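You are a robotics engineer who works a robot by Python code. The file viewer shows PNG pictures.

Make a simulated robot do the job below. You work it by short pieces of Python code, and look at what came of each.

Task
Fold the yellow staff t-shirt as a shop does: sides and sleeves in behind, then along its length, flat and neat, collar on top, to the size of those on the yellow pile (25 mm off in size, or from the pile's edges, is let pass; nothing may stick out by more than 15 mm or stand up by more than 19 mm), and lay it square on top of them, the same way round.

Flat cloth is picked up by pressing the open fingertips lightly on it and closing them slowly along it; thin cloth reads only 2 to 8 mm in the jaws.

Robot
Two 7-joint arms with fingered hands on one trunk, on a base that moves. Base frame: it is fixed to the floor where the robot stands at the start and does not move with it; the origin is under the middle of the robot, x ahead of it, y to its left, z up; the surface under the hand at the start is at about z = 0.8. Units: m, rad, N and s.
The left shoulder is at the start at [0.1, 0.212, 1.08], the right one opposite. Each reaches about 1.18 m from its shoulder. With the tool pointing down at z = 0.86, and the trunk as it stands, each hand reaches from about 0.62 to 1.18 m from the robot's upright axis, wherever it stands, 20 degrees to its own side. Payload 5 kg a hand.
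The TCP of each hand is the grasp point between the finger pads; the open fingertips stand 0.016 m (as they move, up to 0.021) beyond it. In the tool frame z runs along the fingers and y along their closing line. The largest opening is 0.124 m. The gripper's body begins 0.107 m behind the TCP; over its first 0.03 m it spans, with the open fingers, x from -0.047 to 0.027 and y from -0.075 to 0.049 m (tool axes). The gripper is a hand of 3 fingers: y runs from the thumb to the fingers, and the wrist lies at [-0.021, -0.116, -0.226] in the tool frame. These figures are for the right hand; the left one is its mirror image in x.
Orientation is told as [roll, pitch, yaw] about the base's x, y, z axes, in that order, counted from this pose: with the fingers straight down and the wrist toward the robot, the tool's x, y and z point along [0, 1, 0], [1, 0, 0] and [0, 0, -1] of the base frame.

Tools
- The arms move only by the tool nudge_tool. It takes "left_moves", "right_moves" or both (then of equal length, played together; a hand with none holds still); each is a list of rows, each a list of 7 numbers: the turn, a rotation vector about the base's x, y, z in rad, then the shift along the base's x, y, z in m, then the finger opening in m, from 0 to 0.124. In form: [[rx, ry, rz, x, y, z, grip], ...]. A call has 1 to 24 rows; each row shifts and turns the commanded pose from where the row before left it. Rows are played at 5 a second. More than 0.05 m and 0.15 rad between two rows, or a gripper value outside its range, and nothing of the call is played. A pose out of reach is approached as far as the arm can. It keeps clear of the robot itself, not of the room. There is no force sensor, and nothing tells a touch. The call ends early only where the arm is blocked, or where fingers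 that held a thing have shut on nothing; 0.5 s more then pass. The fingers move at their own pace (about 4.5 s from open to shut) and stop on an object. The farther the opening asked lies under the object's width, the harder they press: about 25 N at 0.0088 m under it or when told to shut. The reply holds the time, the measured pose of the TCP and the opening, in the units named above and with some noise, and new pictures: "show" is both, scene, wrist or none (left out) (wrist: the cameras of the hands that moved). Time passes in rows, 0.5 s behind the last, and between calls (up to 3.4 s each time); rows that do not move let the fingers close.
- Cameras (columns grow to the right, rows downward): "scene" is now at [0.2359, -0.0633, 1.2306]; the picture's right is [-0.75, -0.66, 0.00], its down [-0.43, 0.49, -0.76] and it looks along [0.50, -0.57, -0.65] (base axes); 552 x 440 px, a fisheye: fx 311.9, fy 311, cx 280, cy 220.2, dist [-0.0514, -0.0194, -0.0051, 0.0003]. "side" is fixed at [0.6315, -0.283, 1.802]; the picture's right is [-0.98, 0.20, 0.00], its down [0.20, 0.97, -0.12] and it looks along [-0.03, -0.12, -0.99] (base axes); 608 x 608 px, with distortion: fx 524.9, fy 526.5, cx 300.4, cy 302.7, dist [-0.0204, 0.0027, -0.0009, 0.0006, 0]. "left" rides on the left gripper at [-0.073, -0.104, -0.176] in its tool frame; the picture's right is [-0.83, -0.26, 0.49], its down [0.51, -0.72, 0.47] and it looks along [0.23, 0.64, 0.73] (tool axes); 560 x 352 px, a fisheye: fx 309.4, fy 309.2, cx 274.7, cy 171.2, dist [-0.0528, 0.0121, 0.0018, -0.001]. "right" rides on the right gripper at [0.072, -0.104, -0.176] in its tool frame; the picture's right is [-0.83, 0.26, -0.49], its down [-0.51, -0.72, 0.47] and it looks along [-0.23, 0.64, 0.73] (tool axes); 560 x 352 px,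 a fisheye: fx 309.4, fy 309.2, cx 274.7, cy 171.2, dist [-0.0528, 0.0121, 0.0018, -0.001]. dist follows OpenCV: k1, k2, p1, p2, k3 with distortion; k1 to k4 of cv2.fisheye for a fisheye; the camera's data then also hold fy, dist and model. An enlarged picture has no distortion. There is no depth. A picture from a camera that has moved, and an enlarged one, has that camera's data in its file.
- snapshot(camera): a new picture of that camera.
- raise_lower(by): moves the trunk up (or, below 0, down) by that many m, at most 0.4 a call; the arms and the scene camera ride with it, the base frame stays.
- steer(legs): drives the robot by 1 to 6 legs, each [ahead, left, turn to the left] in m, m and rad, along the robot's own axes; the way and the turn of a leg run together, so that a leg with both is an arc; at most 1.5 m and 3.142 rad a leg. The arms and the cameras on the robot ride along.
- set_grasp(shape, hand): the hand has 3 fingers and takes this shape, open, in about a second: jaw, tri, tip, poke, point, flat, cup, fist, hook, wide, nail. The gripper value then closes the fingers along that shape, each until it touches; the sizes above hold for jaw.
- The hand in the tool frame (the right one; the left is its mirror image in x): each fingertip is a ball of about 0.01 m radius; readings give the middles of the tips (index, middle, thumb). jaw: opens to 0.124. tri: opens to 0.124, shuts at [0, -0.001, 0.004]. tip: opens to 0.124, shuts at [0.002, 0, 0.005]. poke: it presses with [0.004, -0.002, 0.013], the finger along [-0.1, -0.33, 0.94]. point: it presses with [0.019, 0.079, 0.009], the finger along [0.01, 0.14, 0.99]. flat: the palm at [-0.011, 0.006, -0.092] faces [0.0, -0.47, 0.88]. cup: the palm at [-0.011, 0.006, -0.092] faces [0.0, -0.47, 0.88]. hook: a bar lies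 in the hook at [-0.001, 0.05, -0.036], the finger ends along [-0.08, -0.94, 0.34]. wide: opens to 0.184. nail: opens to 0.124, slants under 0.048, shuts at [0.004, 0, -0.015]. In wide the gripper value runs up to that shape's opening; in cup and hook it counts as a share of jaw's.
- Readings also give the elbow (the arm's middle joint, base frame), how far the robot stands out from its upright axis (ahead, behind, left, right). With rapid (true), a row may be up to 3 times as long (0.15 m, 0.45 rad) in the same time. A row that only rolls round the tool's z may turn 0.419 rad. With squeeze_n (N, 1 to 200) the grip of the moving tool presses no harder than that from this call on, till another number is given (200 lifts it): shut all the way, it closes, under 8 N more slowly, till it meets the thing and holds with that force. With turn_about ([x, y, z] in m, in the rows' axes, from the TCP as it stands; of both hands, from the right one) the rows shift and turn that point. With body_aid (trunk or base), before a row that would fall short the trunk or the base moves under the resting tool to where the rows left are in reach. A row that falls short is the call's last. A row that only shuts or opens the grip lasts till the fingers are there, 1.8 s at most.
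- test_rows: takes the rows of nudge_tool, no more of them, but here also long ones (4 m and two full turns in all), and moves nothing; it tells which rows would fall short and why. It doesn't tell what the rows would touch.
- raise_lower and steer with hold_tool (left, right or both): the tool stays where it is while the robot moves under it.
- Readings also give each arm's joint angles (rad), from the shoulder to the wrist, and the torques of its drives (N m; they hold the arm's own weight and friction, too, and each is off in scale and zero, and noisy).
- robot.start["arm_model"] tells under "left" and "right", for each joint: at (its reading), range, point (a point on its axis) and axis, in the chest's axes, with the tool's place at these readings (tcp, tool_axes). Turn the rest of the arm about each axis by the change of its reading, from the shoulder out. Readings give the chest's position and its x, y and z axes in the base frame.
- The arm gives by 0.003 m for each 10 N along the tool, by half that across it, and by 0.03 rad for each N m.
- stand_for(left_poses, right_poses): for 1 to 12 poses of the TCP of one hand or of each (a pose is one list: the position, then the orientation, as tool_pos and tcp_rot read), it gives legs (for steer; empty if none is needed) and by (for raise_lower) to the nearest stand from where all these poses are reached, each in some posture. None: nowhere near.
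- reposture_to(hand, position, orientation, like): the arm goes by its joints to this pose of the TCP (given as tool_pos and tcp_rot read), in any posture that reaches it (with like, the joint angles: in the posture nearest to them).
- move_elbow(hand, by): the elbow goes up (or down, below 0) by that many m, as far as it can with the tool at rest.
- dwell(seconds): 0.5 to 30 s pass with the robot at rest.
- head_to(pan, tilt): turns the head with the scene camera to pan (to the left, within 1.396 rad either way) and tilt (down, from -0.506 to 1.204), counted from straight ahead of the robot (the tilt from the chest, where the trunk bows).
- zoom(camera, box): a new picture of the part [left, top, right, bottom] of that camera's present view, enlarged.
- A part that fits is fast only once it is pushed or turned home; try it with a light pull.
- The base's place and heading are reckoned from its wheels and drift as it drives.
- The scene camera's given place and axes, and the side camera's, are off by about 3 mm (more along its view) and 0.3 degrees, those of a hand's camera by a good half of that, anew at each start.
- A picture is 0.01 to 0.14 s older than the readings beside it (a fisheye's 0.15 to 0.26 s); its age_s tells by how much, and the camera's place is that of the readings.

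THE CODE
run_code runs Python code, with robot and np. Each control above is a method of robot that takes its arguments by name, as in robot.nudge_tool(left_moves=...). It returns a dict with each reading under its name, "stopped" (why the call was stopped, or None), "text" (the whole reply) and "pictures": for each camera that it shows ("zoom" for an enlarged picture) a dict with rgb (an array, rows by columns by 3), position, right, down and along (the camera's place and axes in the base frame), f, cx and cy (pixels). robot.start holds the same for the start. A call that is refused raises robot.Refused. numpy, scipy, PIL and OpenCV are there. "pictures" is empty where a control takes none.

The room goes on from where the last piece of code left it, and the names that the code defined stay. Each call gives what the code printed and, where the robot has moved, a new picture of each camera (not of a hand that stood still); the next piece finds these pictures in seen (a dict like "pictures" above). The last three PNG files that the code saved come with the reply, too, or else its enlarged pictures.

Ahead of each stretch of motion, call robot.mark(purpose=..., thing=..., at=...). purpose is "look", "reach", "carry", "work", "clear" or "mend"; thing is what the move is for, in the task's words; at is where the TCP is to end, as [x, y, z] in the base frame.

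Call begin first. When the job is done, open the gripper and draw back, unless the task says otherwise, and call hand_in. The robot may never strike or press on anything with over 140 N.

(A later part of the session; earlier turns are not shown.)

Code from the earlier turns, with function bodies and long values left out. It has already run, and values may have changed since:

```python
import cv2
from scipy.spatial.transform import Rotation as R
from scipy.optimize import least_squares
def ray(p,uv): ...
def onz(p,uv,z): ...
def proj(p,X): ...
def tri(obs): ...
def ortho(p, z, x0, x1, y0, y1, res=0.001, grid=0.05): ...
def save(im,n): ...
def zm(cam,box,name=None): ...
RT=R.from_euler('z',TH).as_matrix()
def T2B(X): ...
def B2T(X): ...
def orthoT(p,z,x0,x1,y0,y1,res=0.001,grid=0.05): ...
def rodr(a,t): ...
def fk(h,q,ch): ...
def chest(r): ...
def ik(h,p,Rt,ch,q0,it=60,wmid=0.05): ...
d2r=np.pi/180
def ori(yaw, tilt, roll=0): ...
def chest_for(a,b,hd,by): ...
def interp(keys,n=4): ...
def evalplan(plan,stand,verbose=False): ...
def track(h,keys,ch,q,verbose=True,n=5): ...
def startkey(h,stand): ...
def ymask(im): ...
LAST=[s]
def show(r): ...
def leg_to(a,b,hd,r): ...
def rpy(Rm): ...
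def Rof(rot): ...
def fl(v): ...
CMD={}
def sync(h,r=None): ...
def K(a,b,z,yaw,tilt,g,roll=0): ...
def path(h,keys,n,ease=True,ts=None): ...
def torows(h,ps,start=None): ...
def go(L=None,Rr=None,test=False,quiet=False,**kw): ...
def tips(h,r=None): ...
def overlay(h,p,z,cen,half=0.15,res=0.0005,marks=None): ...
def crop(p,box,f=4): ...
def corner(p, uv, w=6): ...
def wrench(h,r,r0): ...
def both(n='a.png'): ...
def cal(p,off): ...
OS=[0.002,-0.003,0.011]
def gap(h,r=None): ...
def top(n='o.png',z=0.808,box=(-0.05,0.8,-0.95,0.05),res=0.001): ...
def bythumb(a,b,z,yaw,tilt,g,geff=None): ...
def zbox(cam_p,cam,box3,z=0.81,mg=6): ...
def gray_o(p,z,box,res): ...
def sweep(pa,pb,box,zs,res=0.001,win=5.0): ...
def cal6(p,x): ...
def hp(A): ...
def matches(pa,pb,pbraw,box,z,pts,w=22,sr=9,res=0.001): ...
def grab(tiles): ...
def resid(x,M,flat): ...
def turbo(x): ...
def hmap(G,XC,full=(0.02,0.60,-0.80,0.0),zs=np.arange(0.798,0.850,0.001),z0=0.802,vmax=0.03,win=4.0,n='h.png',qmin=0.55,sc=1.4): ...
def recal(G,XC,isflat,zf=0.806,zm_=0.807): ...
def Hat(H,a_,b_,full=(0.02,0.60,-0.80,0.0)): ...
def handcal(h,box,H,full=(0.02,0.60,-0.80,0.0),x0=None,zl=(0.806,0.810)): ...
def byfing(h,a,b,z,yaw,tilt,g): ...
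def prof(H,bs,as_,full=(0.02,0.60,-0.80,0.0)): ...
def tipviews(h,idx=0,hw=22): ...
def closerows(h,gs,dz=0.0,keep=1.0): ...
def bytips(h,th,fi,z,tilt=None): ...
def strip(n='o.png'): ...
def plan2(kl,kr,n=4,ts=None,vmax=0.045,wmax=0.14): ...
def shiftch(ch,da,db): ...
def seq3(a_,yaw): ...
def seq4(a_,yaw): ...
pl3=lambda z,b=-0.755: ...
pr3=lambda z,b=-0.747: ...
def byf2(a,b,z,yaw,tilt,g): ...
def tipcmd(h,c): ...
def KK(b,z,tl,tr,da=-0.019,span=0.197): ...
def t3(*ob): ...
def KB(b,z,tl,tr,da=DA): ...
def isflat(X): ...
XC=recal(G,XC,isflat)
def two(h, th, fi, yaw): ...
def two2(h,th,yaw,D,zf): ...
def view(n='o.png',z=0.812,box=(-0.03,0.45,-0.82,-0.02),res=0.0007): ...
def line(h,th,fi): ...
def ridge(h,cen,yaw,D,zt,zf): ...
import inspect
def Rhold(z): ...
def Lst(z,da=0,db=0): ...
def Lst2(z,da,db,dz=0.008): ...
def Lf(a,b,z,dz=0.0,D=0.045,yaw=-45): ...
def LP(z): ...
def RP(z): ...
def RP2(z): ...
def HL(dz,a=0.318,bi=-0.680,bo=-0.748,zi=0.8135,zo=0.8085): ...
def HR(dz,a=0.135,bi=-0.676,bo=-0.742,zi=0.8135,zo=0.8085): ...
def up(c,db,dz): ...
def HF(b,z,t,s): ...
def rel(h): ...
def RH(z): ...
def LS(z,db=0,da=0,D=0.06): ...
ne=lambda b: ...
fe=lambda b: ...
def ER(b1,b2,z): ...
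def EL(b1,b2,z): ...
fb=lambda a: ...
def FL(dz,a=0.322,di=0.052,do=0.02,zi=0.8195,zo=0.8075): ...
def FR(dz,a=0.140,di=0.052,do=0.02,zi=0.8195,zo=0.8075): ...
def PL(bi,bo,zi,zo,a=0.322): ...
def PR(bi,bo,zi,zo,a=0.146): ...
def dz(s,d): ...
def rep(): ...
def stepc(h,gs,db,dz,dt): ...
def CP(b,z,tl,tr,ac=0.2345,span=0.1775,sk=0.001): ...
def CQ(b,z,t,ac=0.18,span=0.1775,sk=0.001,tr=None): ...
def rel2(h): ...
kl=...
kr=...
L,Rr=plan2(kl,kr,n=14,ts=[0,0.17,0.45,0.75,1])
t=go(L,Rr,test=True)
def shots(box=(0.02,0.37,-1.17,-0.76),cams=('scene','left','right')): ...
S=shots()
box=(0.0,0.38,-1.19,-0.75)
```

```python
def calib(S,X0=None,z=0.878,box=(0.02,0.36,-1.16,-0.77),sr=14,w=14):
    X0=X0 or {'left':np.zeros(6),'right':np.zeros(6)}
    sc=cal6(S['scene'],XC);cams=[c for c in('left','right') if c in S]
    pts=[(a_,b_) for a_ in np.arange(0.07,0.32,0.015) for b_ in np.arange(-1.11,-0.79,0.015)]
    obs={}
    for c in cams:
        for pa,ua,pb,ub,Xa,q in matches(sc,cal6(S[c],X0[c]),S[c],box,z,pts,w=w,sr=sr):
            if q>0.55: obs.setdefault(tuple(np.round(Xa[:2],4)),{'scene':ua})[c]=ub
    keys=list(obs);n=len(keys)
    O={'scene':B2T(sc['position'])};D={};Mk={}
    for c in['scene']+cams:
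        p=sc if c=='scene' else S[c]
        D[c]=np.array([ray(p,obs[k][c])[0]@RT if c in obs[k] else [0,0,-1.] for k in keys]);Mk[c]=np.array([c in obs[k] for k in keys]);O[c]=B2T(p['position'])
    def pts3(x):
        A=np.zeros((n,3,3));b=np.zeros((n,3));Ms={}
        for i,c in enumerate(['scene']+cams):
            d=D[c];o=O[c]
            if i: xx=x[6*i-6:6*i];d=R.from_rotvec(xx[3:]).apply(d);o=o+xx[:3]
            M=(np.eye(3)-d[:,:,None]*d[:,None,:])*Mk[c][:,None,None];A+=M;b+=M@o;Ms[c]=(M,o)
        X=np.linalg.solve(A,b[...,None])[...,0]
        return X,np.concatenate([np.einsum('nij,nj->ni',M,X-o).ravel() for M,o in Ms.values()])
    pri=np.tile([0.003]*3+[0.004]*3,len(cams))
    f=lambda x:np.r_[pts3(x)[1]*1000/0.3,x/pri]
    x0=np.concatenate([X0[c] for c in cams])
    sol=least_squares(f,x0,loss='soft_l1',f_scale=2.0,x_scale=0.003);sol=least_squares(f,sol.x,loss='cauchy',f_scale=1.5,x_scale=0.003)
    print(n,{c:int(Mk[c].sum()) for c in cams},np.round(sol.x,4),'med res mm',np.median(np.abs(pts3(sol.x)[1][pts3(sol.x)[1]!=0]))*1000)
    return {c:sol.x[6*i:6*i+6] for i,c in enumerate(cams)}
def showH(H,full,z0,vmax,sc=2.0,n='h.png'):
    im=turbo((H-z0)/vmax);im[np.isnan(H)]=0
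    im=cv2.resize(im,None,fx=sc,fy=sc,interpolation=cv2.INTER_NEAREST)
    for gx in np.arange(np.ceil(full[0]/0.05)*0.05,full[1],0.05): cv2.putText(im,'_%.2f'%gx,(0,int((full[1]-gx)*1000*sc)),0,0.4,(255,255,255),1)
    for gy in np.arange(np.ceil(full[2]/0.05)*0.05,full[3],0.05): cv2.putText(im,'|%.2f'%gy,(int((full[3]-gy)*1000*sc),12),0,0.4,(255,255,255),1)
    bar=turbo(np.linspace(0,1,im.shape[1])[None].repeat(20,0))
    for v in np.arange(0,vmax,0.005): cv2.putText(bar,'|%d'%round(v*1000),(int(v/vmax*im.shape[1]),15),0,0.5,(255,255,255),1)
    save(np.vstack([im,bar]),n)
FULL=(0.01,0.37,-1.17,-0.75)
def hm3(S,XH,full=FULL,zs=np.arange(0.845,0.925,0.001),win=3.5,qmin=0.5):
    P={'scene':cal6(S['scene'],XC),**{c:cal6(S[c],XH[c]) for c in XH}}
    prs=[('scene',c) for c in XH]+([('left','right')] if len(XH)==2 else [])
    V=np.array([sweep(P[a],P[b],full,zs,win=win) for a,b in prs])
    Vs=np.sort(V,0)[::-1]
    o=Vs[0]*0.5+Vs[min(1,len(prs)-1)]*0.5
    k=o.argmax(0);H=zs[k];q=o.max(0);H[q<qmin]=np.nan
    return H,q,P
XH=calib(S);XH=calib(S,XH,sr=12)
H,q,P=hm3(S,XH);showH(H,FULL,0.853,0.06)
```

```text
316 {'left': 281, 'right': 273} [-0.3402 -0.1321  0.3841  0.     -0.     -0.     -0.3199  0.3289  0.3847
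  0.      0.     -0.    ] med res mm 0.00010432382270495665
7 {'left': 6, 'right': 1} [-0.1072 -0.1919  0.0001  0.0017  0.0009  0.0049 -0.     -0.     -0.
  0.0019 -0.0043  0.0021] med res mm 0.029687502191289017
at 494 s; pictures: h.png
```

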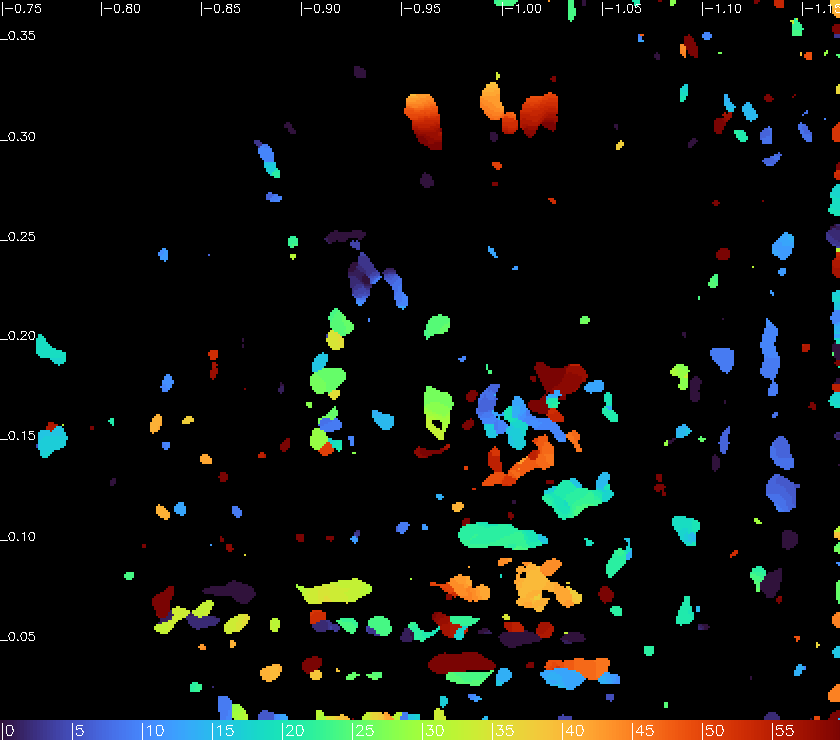

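```python
def calib(S,X0=None,z=0.878,box=(0.02,0.36,-1.16,-0.77),sr=14,w=14):
    cams=[c for c in('left','right') if c in S];X0=X0 or {c:np.zeros(6) for c in cams}
    sc=cal6(S['scene'],XC)
    pts=[(a_,b_) for a_ in np.arange(0.07,0.32,0.015) for b_ in np.arange(-1.11,-0.79,0.015)]
    obs={}
    for c in cams:
        for pa,ua,pb,ub,Xa,q in matches(sc,cal6(S[c],X0[c]),S[c],box,z,pts,w=w,sr=sr):
            if q>0.55: obs.setdefault(tuple(np.round(Xa[:2],4)),{'scene':ua})[c]=ub
    keys=list(obs);n=len(keys)
    O={};D={};Mk={}
    for c in['scene']+cams:
        p=sc if c=='scene' else S[c]
        D[c]=np.array([ray(p,obs[k][c])[0]@RT if c in obs[k] else [0,0,-1.] for k in keys]);D[c]/=np.linalg.norm(D[c],axis=1)[:,None];Mk[c]=np.array([c in obs[k] for k in keys]);O[c]=B2T(p['position'])
    def pts3(x):
        A=np.zeros((n,3,3));b=np.zeros((n,3));Ms={}
        for i,c in enumerate(['scene']+cams):
            d=D[c];o=O[c]
            if i: xx=x[6*i-6:6*i];d=R.from_rotvec(xx[3:]).apply(d);o=o+xx[:3]
            M=(np.eye(3)-d[:,:,None]*d[:,None,:])*Mk[c][:,None,None];A+=M;b+=M@o;Ms[c]=(M,o)
        X=np.linalg.solve(A,b[...,None])[...,0]
        return X,np.concatenate([np.einsum('nij,nj->ni',M,X-o) for M,o in Ms.values()],1)
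    pri=np.tile([0.003]*3+[0.004]*3,len(cams));x=np.concatenate([X0[c] for c in cams])
    for s_ in(3,1.5,0.8,0.5,0.4):
        e=np.linalg.norm(pts3(x)[1],axis=1)*1000;wt=1/(1+(e/s_)**2)
        x=least_squares(lambda x:np.r_[(pts3(x)[1]*wt[:,None]).ravel()*1000/0.8,x/pri],x,x_scale=0.003).x
    print(n,{c:int(Mk[c].sum()) for c in cams},np.round(x,4),'med res mm',np.median(np.linalg.norm(pts3(x)[1],axis=1))*1000)
    return {c:x[6*i:6*i+6] for i,c in enumerate(cams)}
XH=calib(S);XH=calib(S,XH,sr=12)
H,q,P=hm3(S,XH);showH(H,FULL,0.853,0.06)
```

```text
316 {'left': 281, 'right': 273} [ 0.0029  0.0007 -0.0014 -0.0006 -0.0015 -0.0032 -0.0032 -0.0015  0.0032
  0.003   0.0057 -0.002 ] med res mm 0.23457533080389414
310 {'left': 269, 'right': 261} [ 0.0029  0.0007 -0.0014 -0.0005 -0.0015 -0.003  -0.0032 -0.0016  0.0032
  0.003   0.0056 -0.0022] med res mm 0.22989505348325498
at 494 s; pictures: h.png
```

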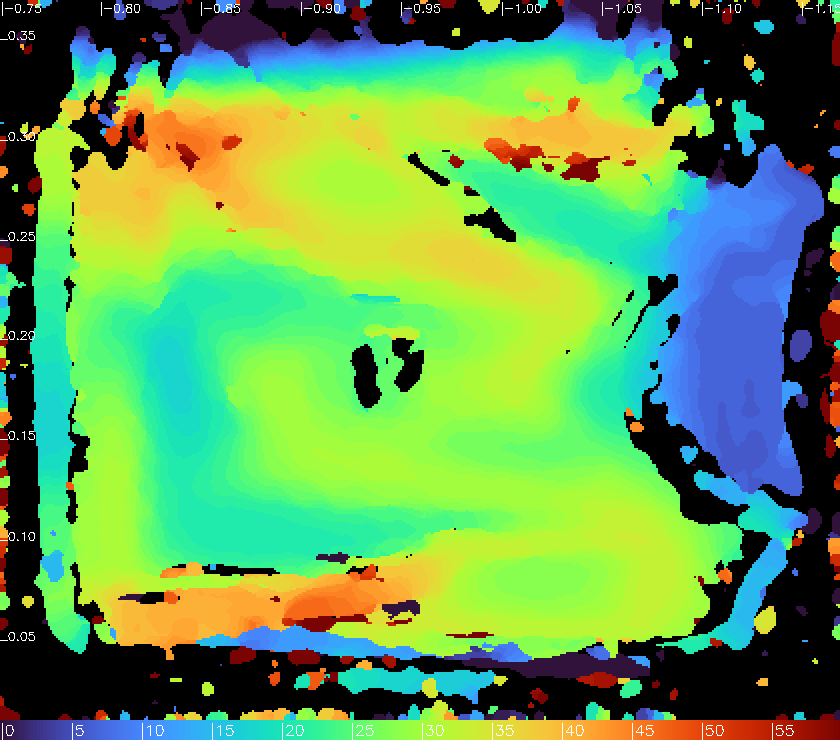

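```python
bx1=(0.21,0.37,-1.17,-0.97);bx2=(0.01,0.17,-1.17,-0.97)
Z1={c:zbox(robot.snapshot(camera=c)['pictures'][c],c,bx1,z=0.86) for c in('scene','left','right')}
Z2={c:zbox(robot.snapshot(camera=c)['pictures'][c],c,bx2,z=0.86) for c in('scene','left','right')}
f=lambda Z:np.hstack([np.pad(Z[c]['rgb'],((0,560-Z[c]['rgb'].shape[0]),(0,560-Z[c]['rgb'].shape[1]),(0,0))) for c in Z])
save(f(Z1),'a.png');save(f(Z2),'b.png')
sS=robot.snapshot(camera='side')['pictures']['side'];p=cal(zm('side',[190,0,370,90]),OS);save(orthoT(p,0.872,0.0,0.38,-0.95,-0.72,0.0005),'c.png')
```

```text
at 494 s; pictures: a.png, b.png, c.png
```

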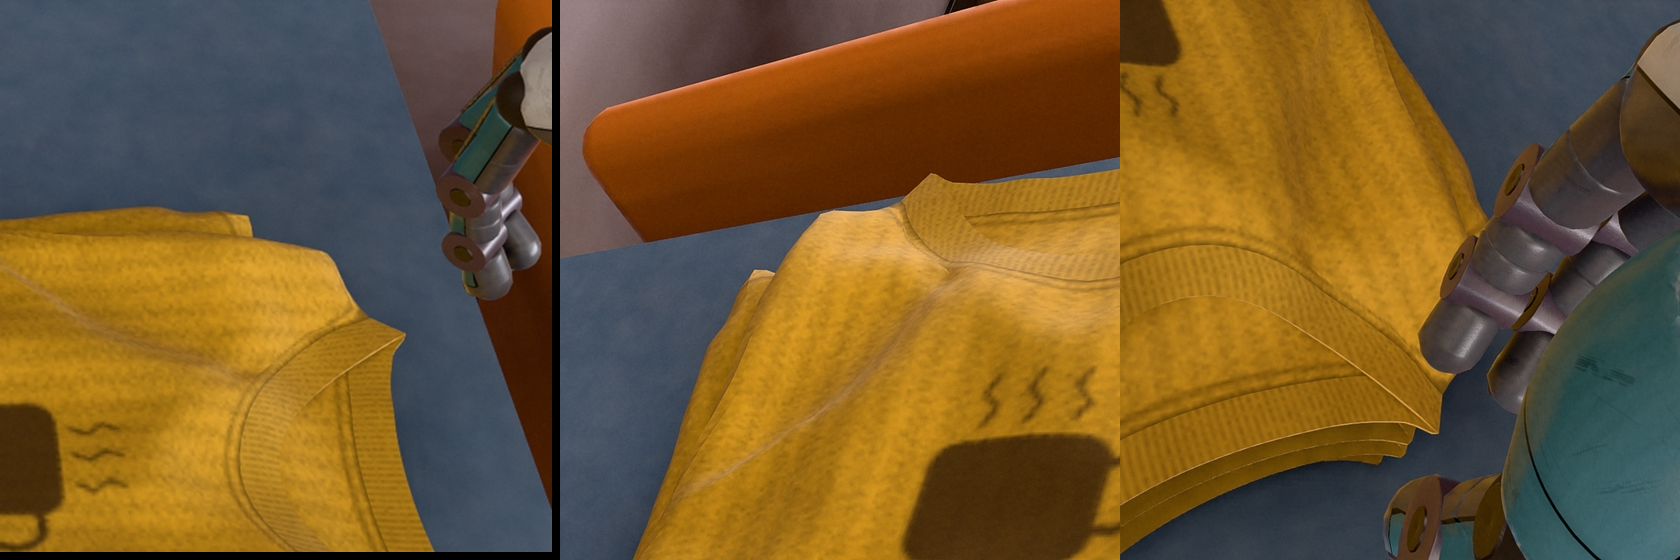

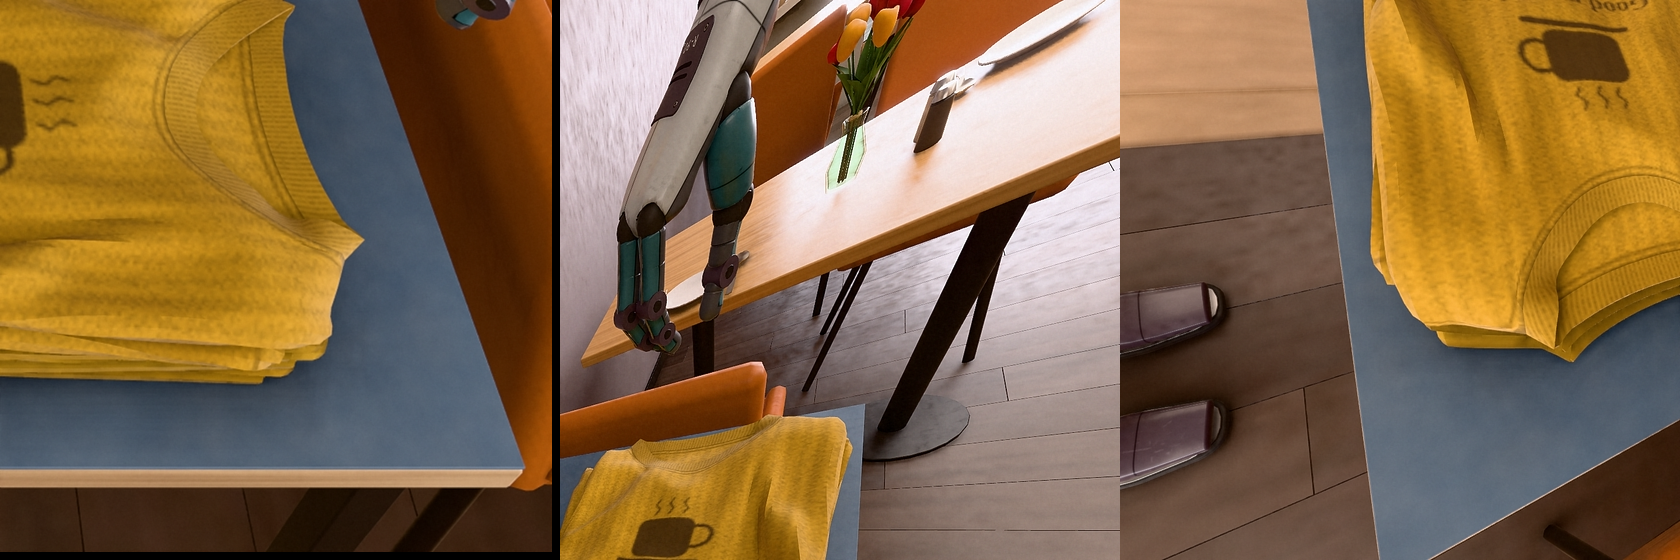

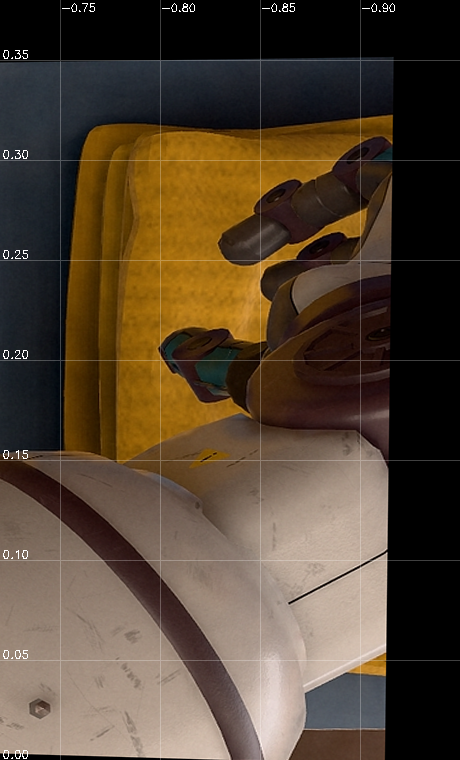

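```python
def C(Z,c): return cal6(Z[c],XC if c=='scene' else XH[c])
def T3(Z,**k):
    X,e=tri([(C(Z,c),(uv[0]-560*['scene','left','right'].index(c),uv[1])) for c,uv in k.items()]);return np.round(B2T(X),4),e
print('far tip',T3(Z1,scene=(405,335),left=(933,174),right=(1439,433)))
print('pile far tip ~',np.round(B2T(onz(C(Z1,'right'),(1413-1120,428),0.850)[0]),4))
print('hem far corner',T3(Z1,scene=(248,216),left=(753,270)))
print('hem far bulge',T3(Z1,scene=(160,207),left=(708,345)))
print('far shoulder',T3(Z1,scene=(330,257),left=(824,212)))
print('near tip',T3(Z2,scene=(364,239),left=(779,416),right=(1562,349)))
print('near shoulder',T3(Z2,scene=(330,335),left=(843,420),right=(1424,322)))
print('near hem',T3(Z2,scene=(296,360),left=(852,447),right=(1386,282)))
p=robot.snapshot(camera='scene')['pictures']['scene']
X,e=tri([(C(Z2,'left'),(762-560,365)),(cal6(p,XC),(440,310))]);print('chair near top',B2T(X),e)
X,e=tri([(C(Z1,'left'),(596-560,115)),(cal6(p,XC),(404,212))]);print('chair far top',B2T(X),e)
```

```text
far tip (array([ 0.2703, -1.1556,  0.8596]), [array([-0.3, -0.8]), array([-1.8, -0.9]), array([-2.8,  1.5])])
pile far tip ~ [ 0.2667 -1.1482  0.85  ]
hem far corner (array([ 0.3351, -1.0859,  0.8744]), [array([ 0.1, -0.3]), array([0.2, 0.1])])
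hem far bulge (array([ 0.3447, -1.0417,  0.87  ]), [array([ 0.1, -0.4]), array([0.2, 0.1])])
far shoulder (array([ 0.3112, -1.1245,  0.871 ]), [array([ 0.1, -1.3]), array([1.1, 0.6])])
near tip (array([ 0.1094, -1.1543,  0.859 ]), [array([-0.3,  5.1]), array([-9. , -0.8]), array([-12.7,   3. ])])
near shoulder (array([ 0.0523, -1.117 ,  0.8666]), [array([-2.7,  6.1]), array([-7.6, -1.2]), array([-8.7,  1.9])])
near hem (array([ 0.0409, -1.0912,  0.8588]), [array([-16.9,   9.6]), array([-5., -7.]), array([-3.5,  7. ])])
chair near top [ 0.139  -1.3223  0.8342] [array([-3.6, -2.4]), array([-0.7,  2.2])]
chair far top [ 0.5628 -1.3177  0.8444] [array([0.4, 0.1]), array([-0. , -0.1])]
at 494 s; pictures: none, as the robot has not moved
```

```python
robot.mark(purpose='mend',thing='yellow t-shirt: tuck in the far hem corner',at=fl(T2B([0.29,-1.125,0.87])))
def SR(dz,D=0.056,zi=0.8665,zo=0.862,f=(0.286,-1.099),yaw=101):
    u=np.array([np.cos(yaw*d2r),np.sin(yaw*d2r)]);f=np.array(f)
    return two('right',(*(f-D*u),zo+dz),(*f,zi+dz),yaw)
def TL(a,z,b=-1.015,g=0.045,roll=-15): return K(a,b,z,-90,0,g,roll)
kl=[K(0.30,-0.85,0.975,-65,0,0.04,-5),TL(0.385,0.935,-0.985),TL(0.39,0.905)]
kr=[K(0.235,-1.165,0.965,68,3,0.033),SR(0.06)+[-0.008,-0.008,0,-6,0,0,0],SR(0.04)]
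L,Rr=plan2(kl,kr,n=12,ts=[0,0.4,0.8,1])
t=go(L,Rr,test=True)
if 'every row' in t['text']:
    r0=go(L,Rr);print(tips('left'),tips('right'))
    pl=robot.snapshot(camera='left')['pictures']['left'];pr=robot.snapshot(camera='right')['pictures']['right']
    save(np.hstack([overlay('left',pl,0.87,(0.32,-1.05),half=0.12),overlay('right',pr,0.868,(0.28,-1.09),half=0.12)]),'b.png')
    a=zm('left',[230,100,450,320]);b=zm('right',[170,130,390,350]);save(np.hstack([a['rgb'],b['rgb']]),'a.png')
```

```text
left 13 max step [0.044 0.138]
right 13 max step [0.018 0.122]
every row is in reach
left fingertips at the last pose, as now bent (base frame): [[0.702, -1.177, 0.903], [0.725, -1.181, 0.896], [0.72, -1.129, 0.902]]
right fingertips at the last pose, as now bent (base frame): [[0.589, -1.22, 0.906], [0.613, -1.22, 0.906], [0.598, -1.271, 0.902]]
l t 497.2 T [ 0.3898 -1.0145  0.9057] err [-0.2  0.5  0.7] rerr [-0.002  0.    -0.001] w 0.0441 tq [48.43, -4.45, 10.25, 5.83, 1.51, 0.14, -0.11]
r t 497.2 T [ 0.2919 -1.1256  0.9092] err [0.4 1.6 1. ] rerr [-0.001 -0.    -0.005] w 0.0359 tq [33.11, 12.73, 18.2, 5.35, 1.61, 0.23, -0.11]
[[ 0.3808 -1.0459  0.9027]
 [ 0.4039 -1.0464  0.8966]
 [ 0.3896 -0.9811  0.9021]] [[ 0.278  -1.1006  0.9075]
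 [ 0.3011 -1.0948  0.9079]
 [ 0.2969 -1.1525  0.9036]]
at 497 s; pictures: scene, right, left, side, b.png, a.png
```

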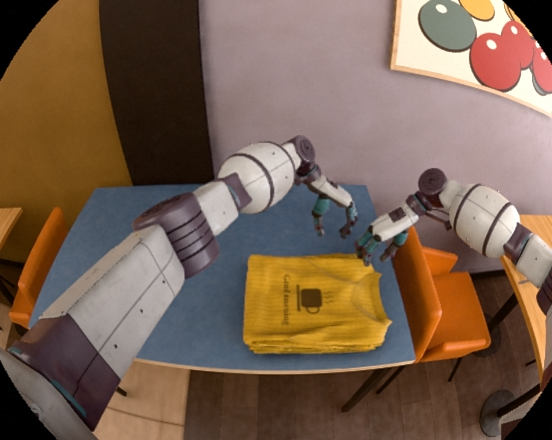

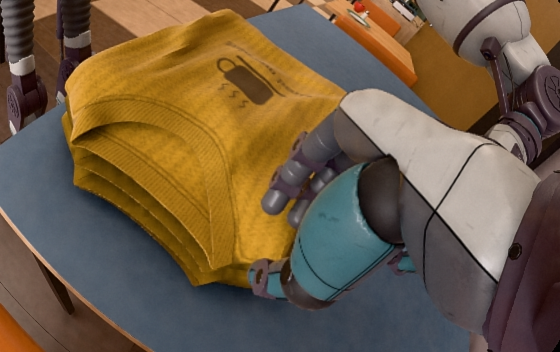

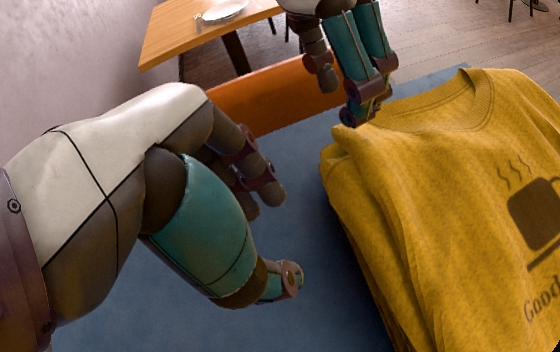

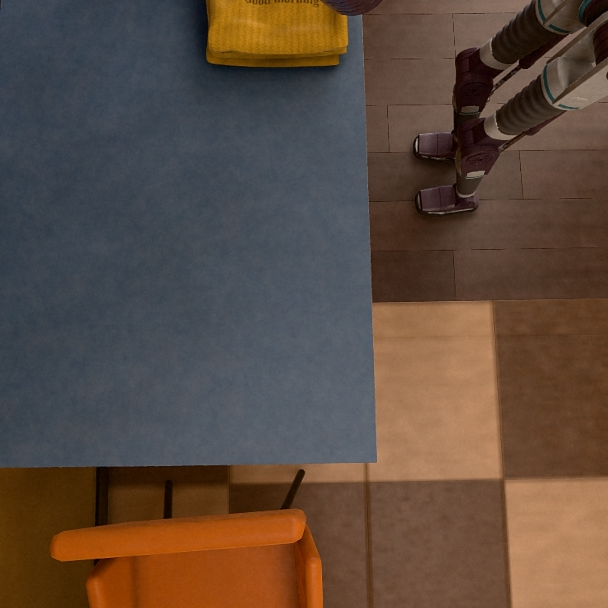

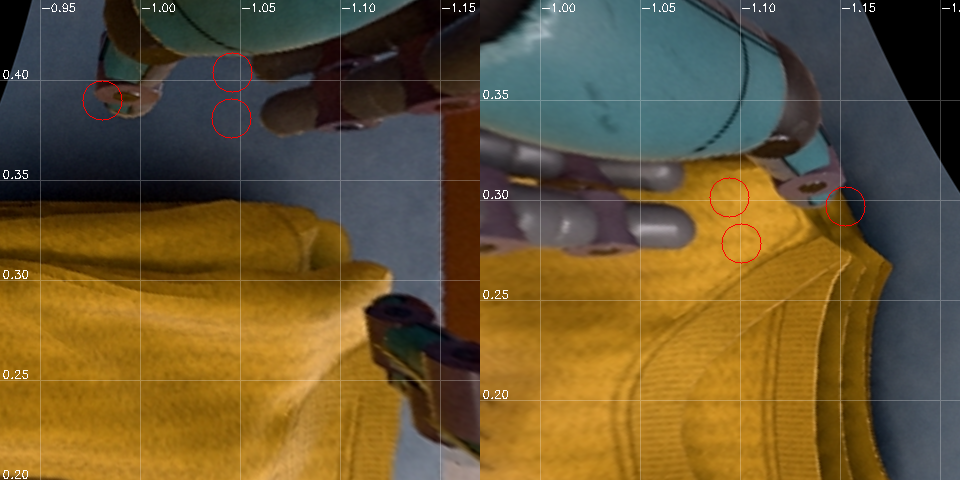

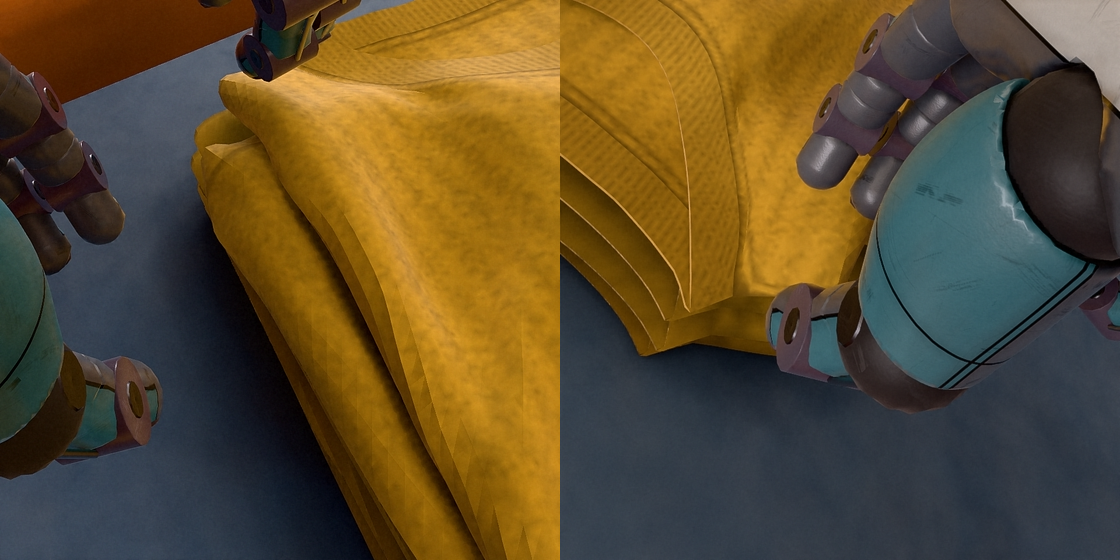

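```python
ds=[0.028,0.016,0.007,0.002]
r=go([TL(0.385,0.895),TL(0.378,0.884),TL(0.372,0.876),TL(0.37,0.873)],[SR(d) for d in ds],quiet=True)
d=0.002
for i in range(4):
    F=wrench('right',r,r0);print(d,np.round(F,1),tips('right')[:,1:].round(4).tolist())
    if F[2]>2: break
    d-=0.002;r=go(None,[SR(d)],quiet=True)
print(tips('left'))
a=zm('left',[230,60,450,280]);b=zm('right',[170,130,390,350]);save(np.hstack([a['rgb'],b['rgb']]),'a.png')
```

```text
0.002 [-1.9  0.2  8.9] [[-1.0998, 0.8733], [-1.0952, 0.8744], [-1.1525, 0.868]]
[[ 0.3607 -1.0465  0.8707]
 [ 0.3838 -1.0469  0.8646]
 [ 0.3694 -0.9816  0.8701]]
at 499 s; pictures: scene, right, left, side, a.png
```

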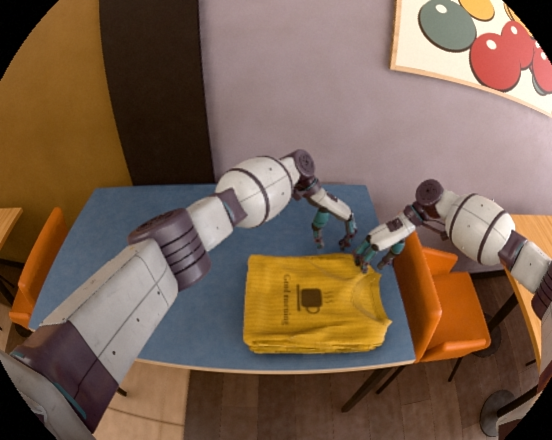

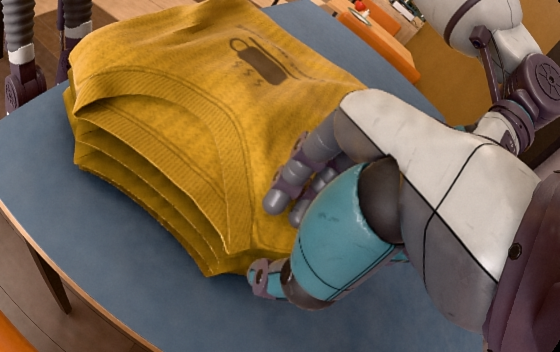

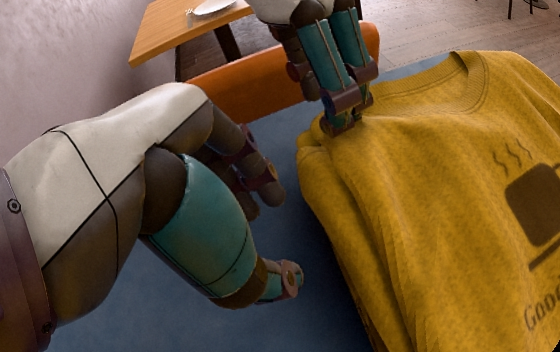

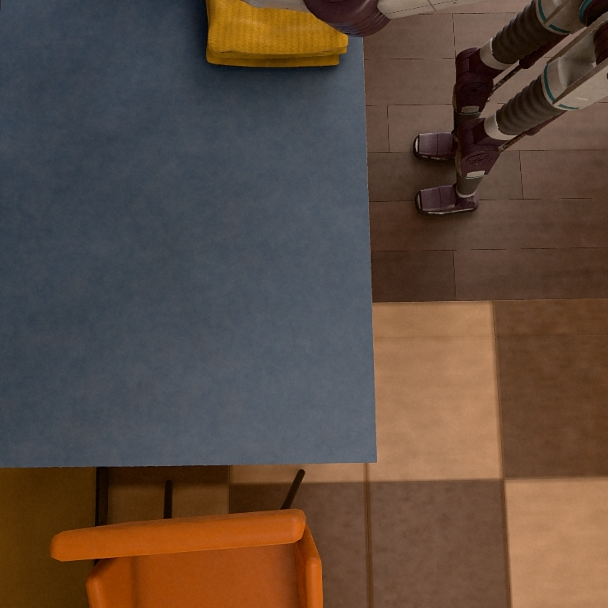

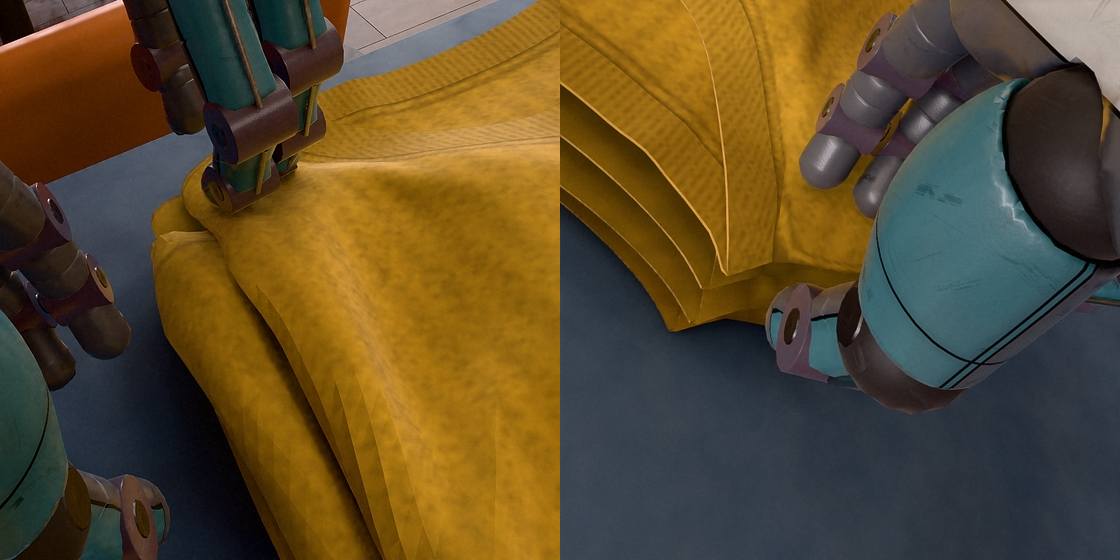

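```python
Rr=[SR(0,D=D,zi=0.872,zo=0.8655) for D in(0.056,0.051,0.046,0.041,0.036,0.031)]
c=Rr[-1].copy();c[6]=0.006;c[1]+=0.002;c[2]-=0.001;c2=c.copy();c2[6]=0
r=go(None,Rr+[c,c2,c2]);print(gap('right'),np.round(wrench('right',r,r0),1),tips('right'))
c=CMD['right'].copy();PIN=c.copy()
def mv(c,da,db,dz): 
    p=c.copy();p[:3]+=(da,db,dz);return p
r=go(None,[mv(c,0,0,0.005),mv(c,-0.001,0.001,0.015),mv(c,-0.003,0.003,0.028),mv(c,-0.005,0.005,0.038)]);print(gap('right'))
a=zm('left',[230,40,450,260]);b=zm('right',[170,130,390,350]);save(np.hstack([a['rgb'],b['rgb']]),'a.png')
zm('scene',[290,225,420,360],'b.png')
```

```text
r t 502.2 T [ 0.289  -1.1125  0.873 ] err [-0.2  1.   1.5] rerr [-0.002 -0.002 -0.   ] w 0.0004 tq [32.27, 13.98, 16.49, 6.34, 1.48, 0.25, -0.1]
[14.6 16.8] [0.9 0.4 0.9] [[ 0.2807 -1.1069  0.8705]
 [ 0.3038 -1.1049  0.8721]
 [ 0.2918 -1.1166  0.8703]]
r t 503.6 T [ 0.284  -1.1074  0.91  ] err [-0.2  1.1  0.5] rerr [-0.002 -0.002 -0.   ] w 0.0 tq [33.96, 13.58, 18.35, 5.92, 1.86, 0.02, -0.01]
[15.2 17.1]
at 504 s; pictures: scene, right, side, a.png, b.png
```

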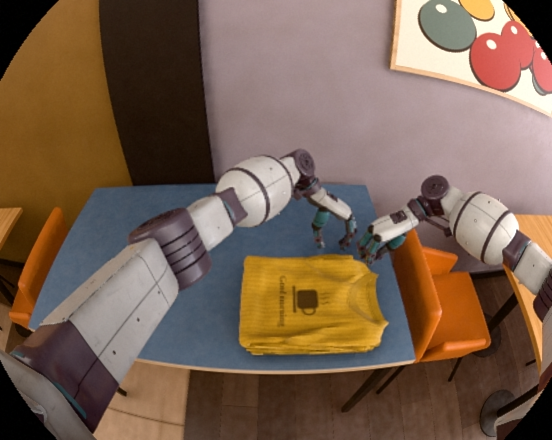

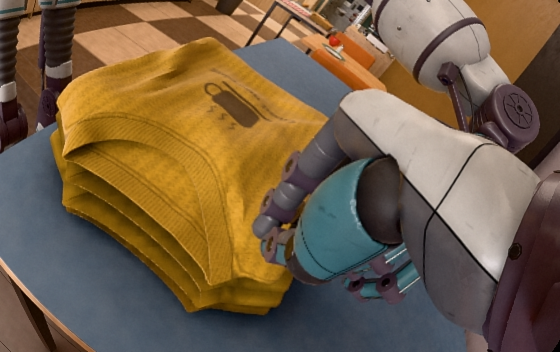

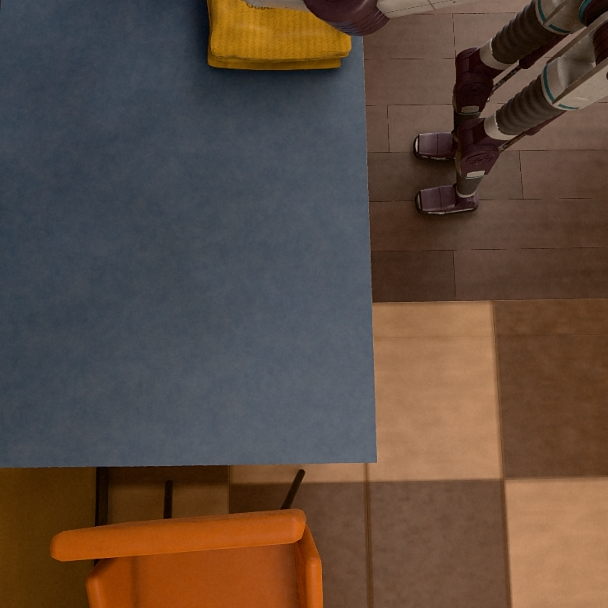

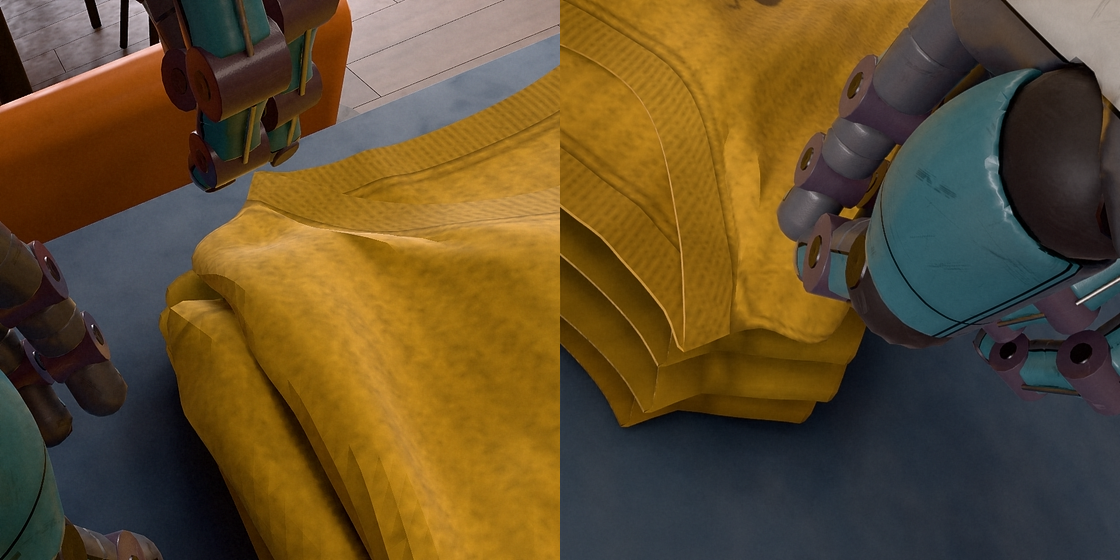

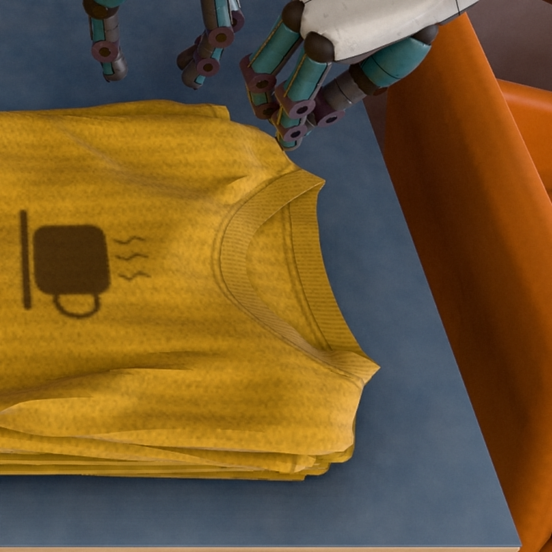

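```python
pl=robot.snapshot(camera='left')['pictures']['left']
im0=overlay('left',pl,0.87,(0.32,-1.03),half=0.12)
def TL(a,z,b=-1.012,g=0.045,roll=-6): return K(a,b,z,-90,0,g,roll)
cr=CMD['right'].copy()
L=[TL(0.367,0.875,roll=-11),TL(0.361,0.877,roll=-7),TL(0.353,0.877),TL(0.345,0.877),TL(0.339,0.877)]
Rr=[mv(cr,-0.002*i,-0.005*i,0.002*i) for i in range(1,6)]
for i,p_ in enumerate(Rr): p_[6]=0.005*(i+1)
r0=LAST[0];r=go(L,Rr);print(tips('left'),np.round(wrench('left',r,r0),1))
pl=robot.snapshot(camera='left')['pictures']['left']
save(np.hstack([im0,overlay('left',pl,0.87,(0.32,-1.03),half=0.12)]),'b.png')
a=zm('left',[200,90,420,310]);b=zm('right',[170,130,390,350]);save(np.hstack([a['rgb'],b['rgb']]),'a.png')
```

```text
l t 505.9 T [ 0.3386 -1.0115  0.8771] err [-0.4  0.5  0.1] rerr [-0.003  0.     0.001] w 0.0441 tq [45.4, -2.75, 15.08, 6.7, 1.35, 0.57, -0.14]
r t 505.9 T [ 0.2742 -1.1313  0.9202] err [-0.   2.2  0.7] rerr [-0.    -0.002 -0.001] w 0.025 tq [32.34, 14.63, 18.24, 6.13, 1.79, 0.09, -0.03]
[[ 0.3303 -1.043   0.8727]
 [ 0.3541 -1.0434  0.8703]
 [ 0.3389 -0.9781  0.8734]] [-1.1  0.8  1.3]
at 506 s; pictures: scene, right, left, side, b.png, a.png
```

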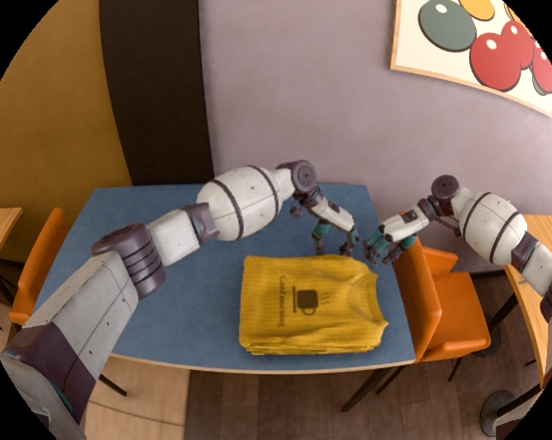

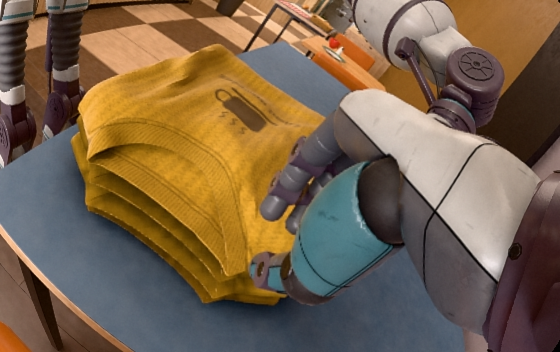

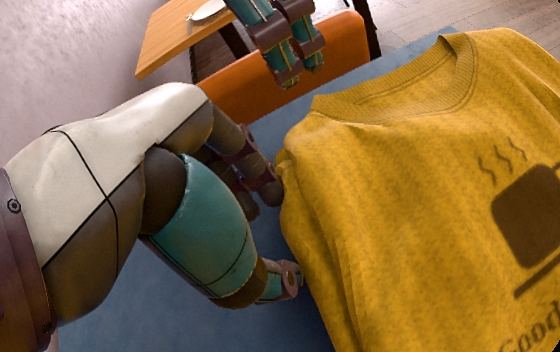

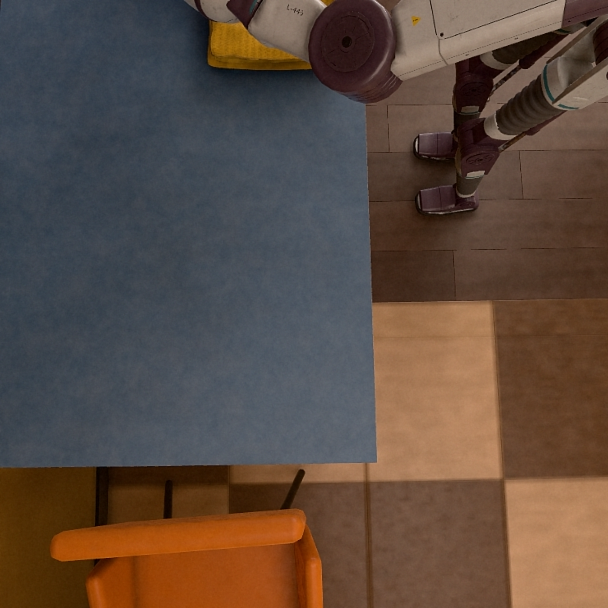

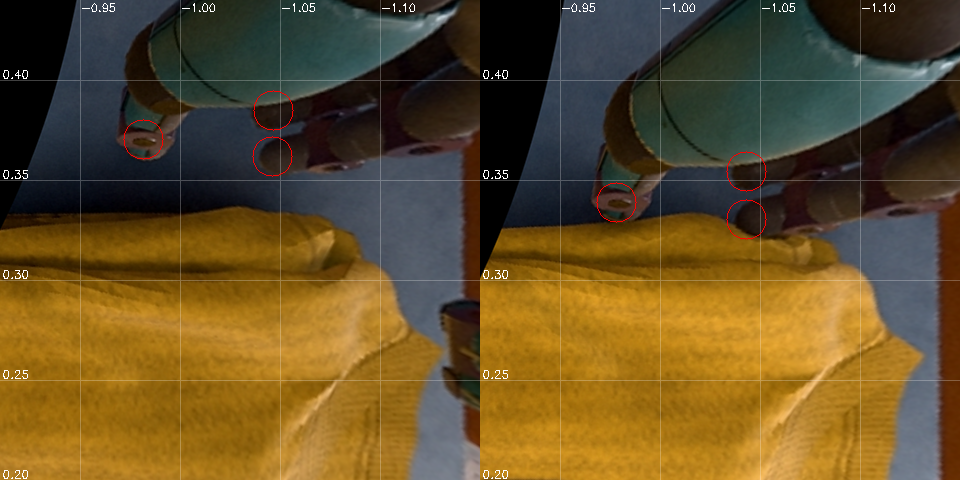

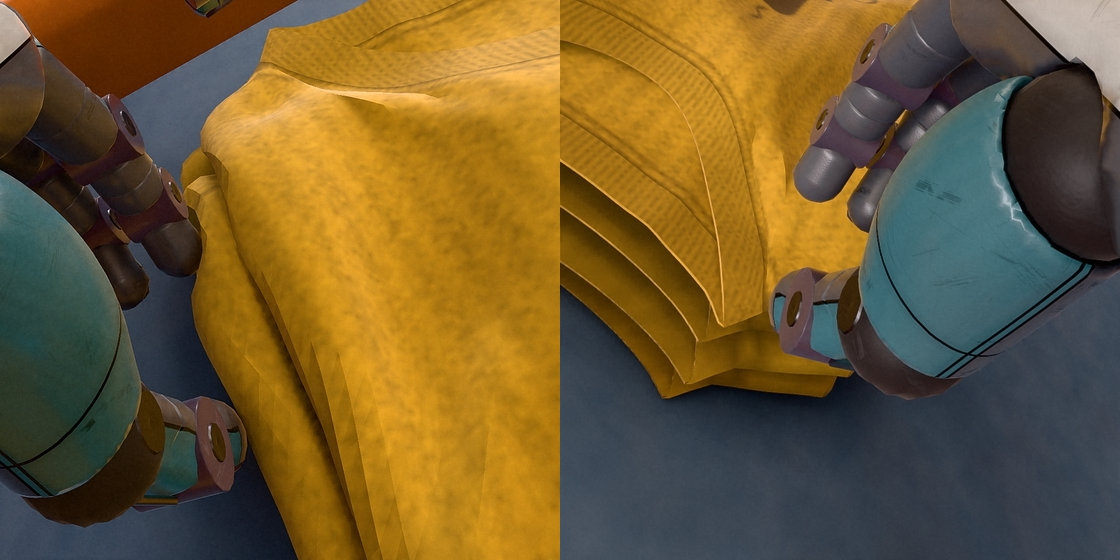

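```python
L=[K(0.339-0.0145*s,-1.012-0.005*s,0.877+0.0005*s,-90+5*s,0,0.045-0.006*s,-6) for s in(0.2,0.5,0.8,1)]
r=go(L,None);print(tips('left'),np.round(wrench('left',r,r0),1))
pl=robot.snapshot(camera='left')['pictures']['left']
save(overlay('left',pl,0.87,(0.30,-1.0),half=0.15),'b.png')
a=zm('left',[200,90,420,310]);b=zm('scene',[280,215,410,345]);save(np.hstack([a['rgb'],cv2.resize(b['rgb'],(560,560))]),'a.png')
```

```text
l t 507.2 T [ 0.3242 -1.0172  0.8779] err [-0.3 -0.2  0.4] rerr [-0.  0. -0.] w 0.0316 tq [44.28, -3.32, 15.69, 6.37, 1.25, 0.66, -0.12]
[[ 0.3168 -1.0414  0.8745]
 [ 0.3415 -1.0404  0.8707]
 [ 0.3211 -0.9941  0.8759]] [-1.5  1.7  2.2]
at 507 s; pictures: scene, left, side, b.png, a.png
```

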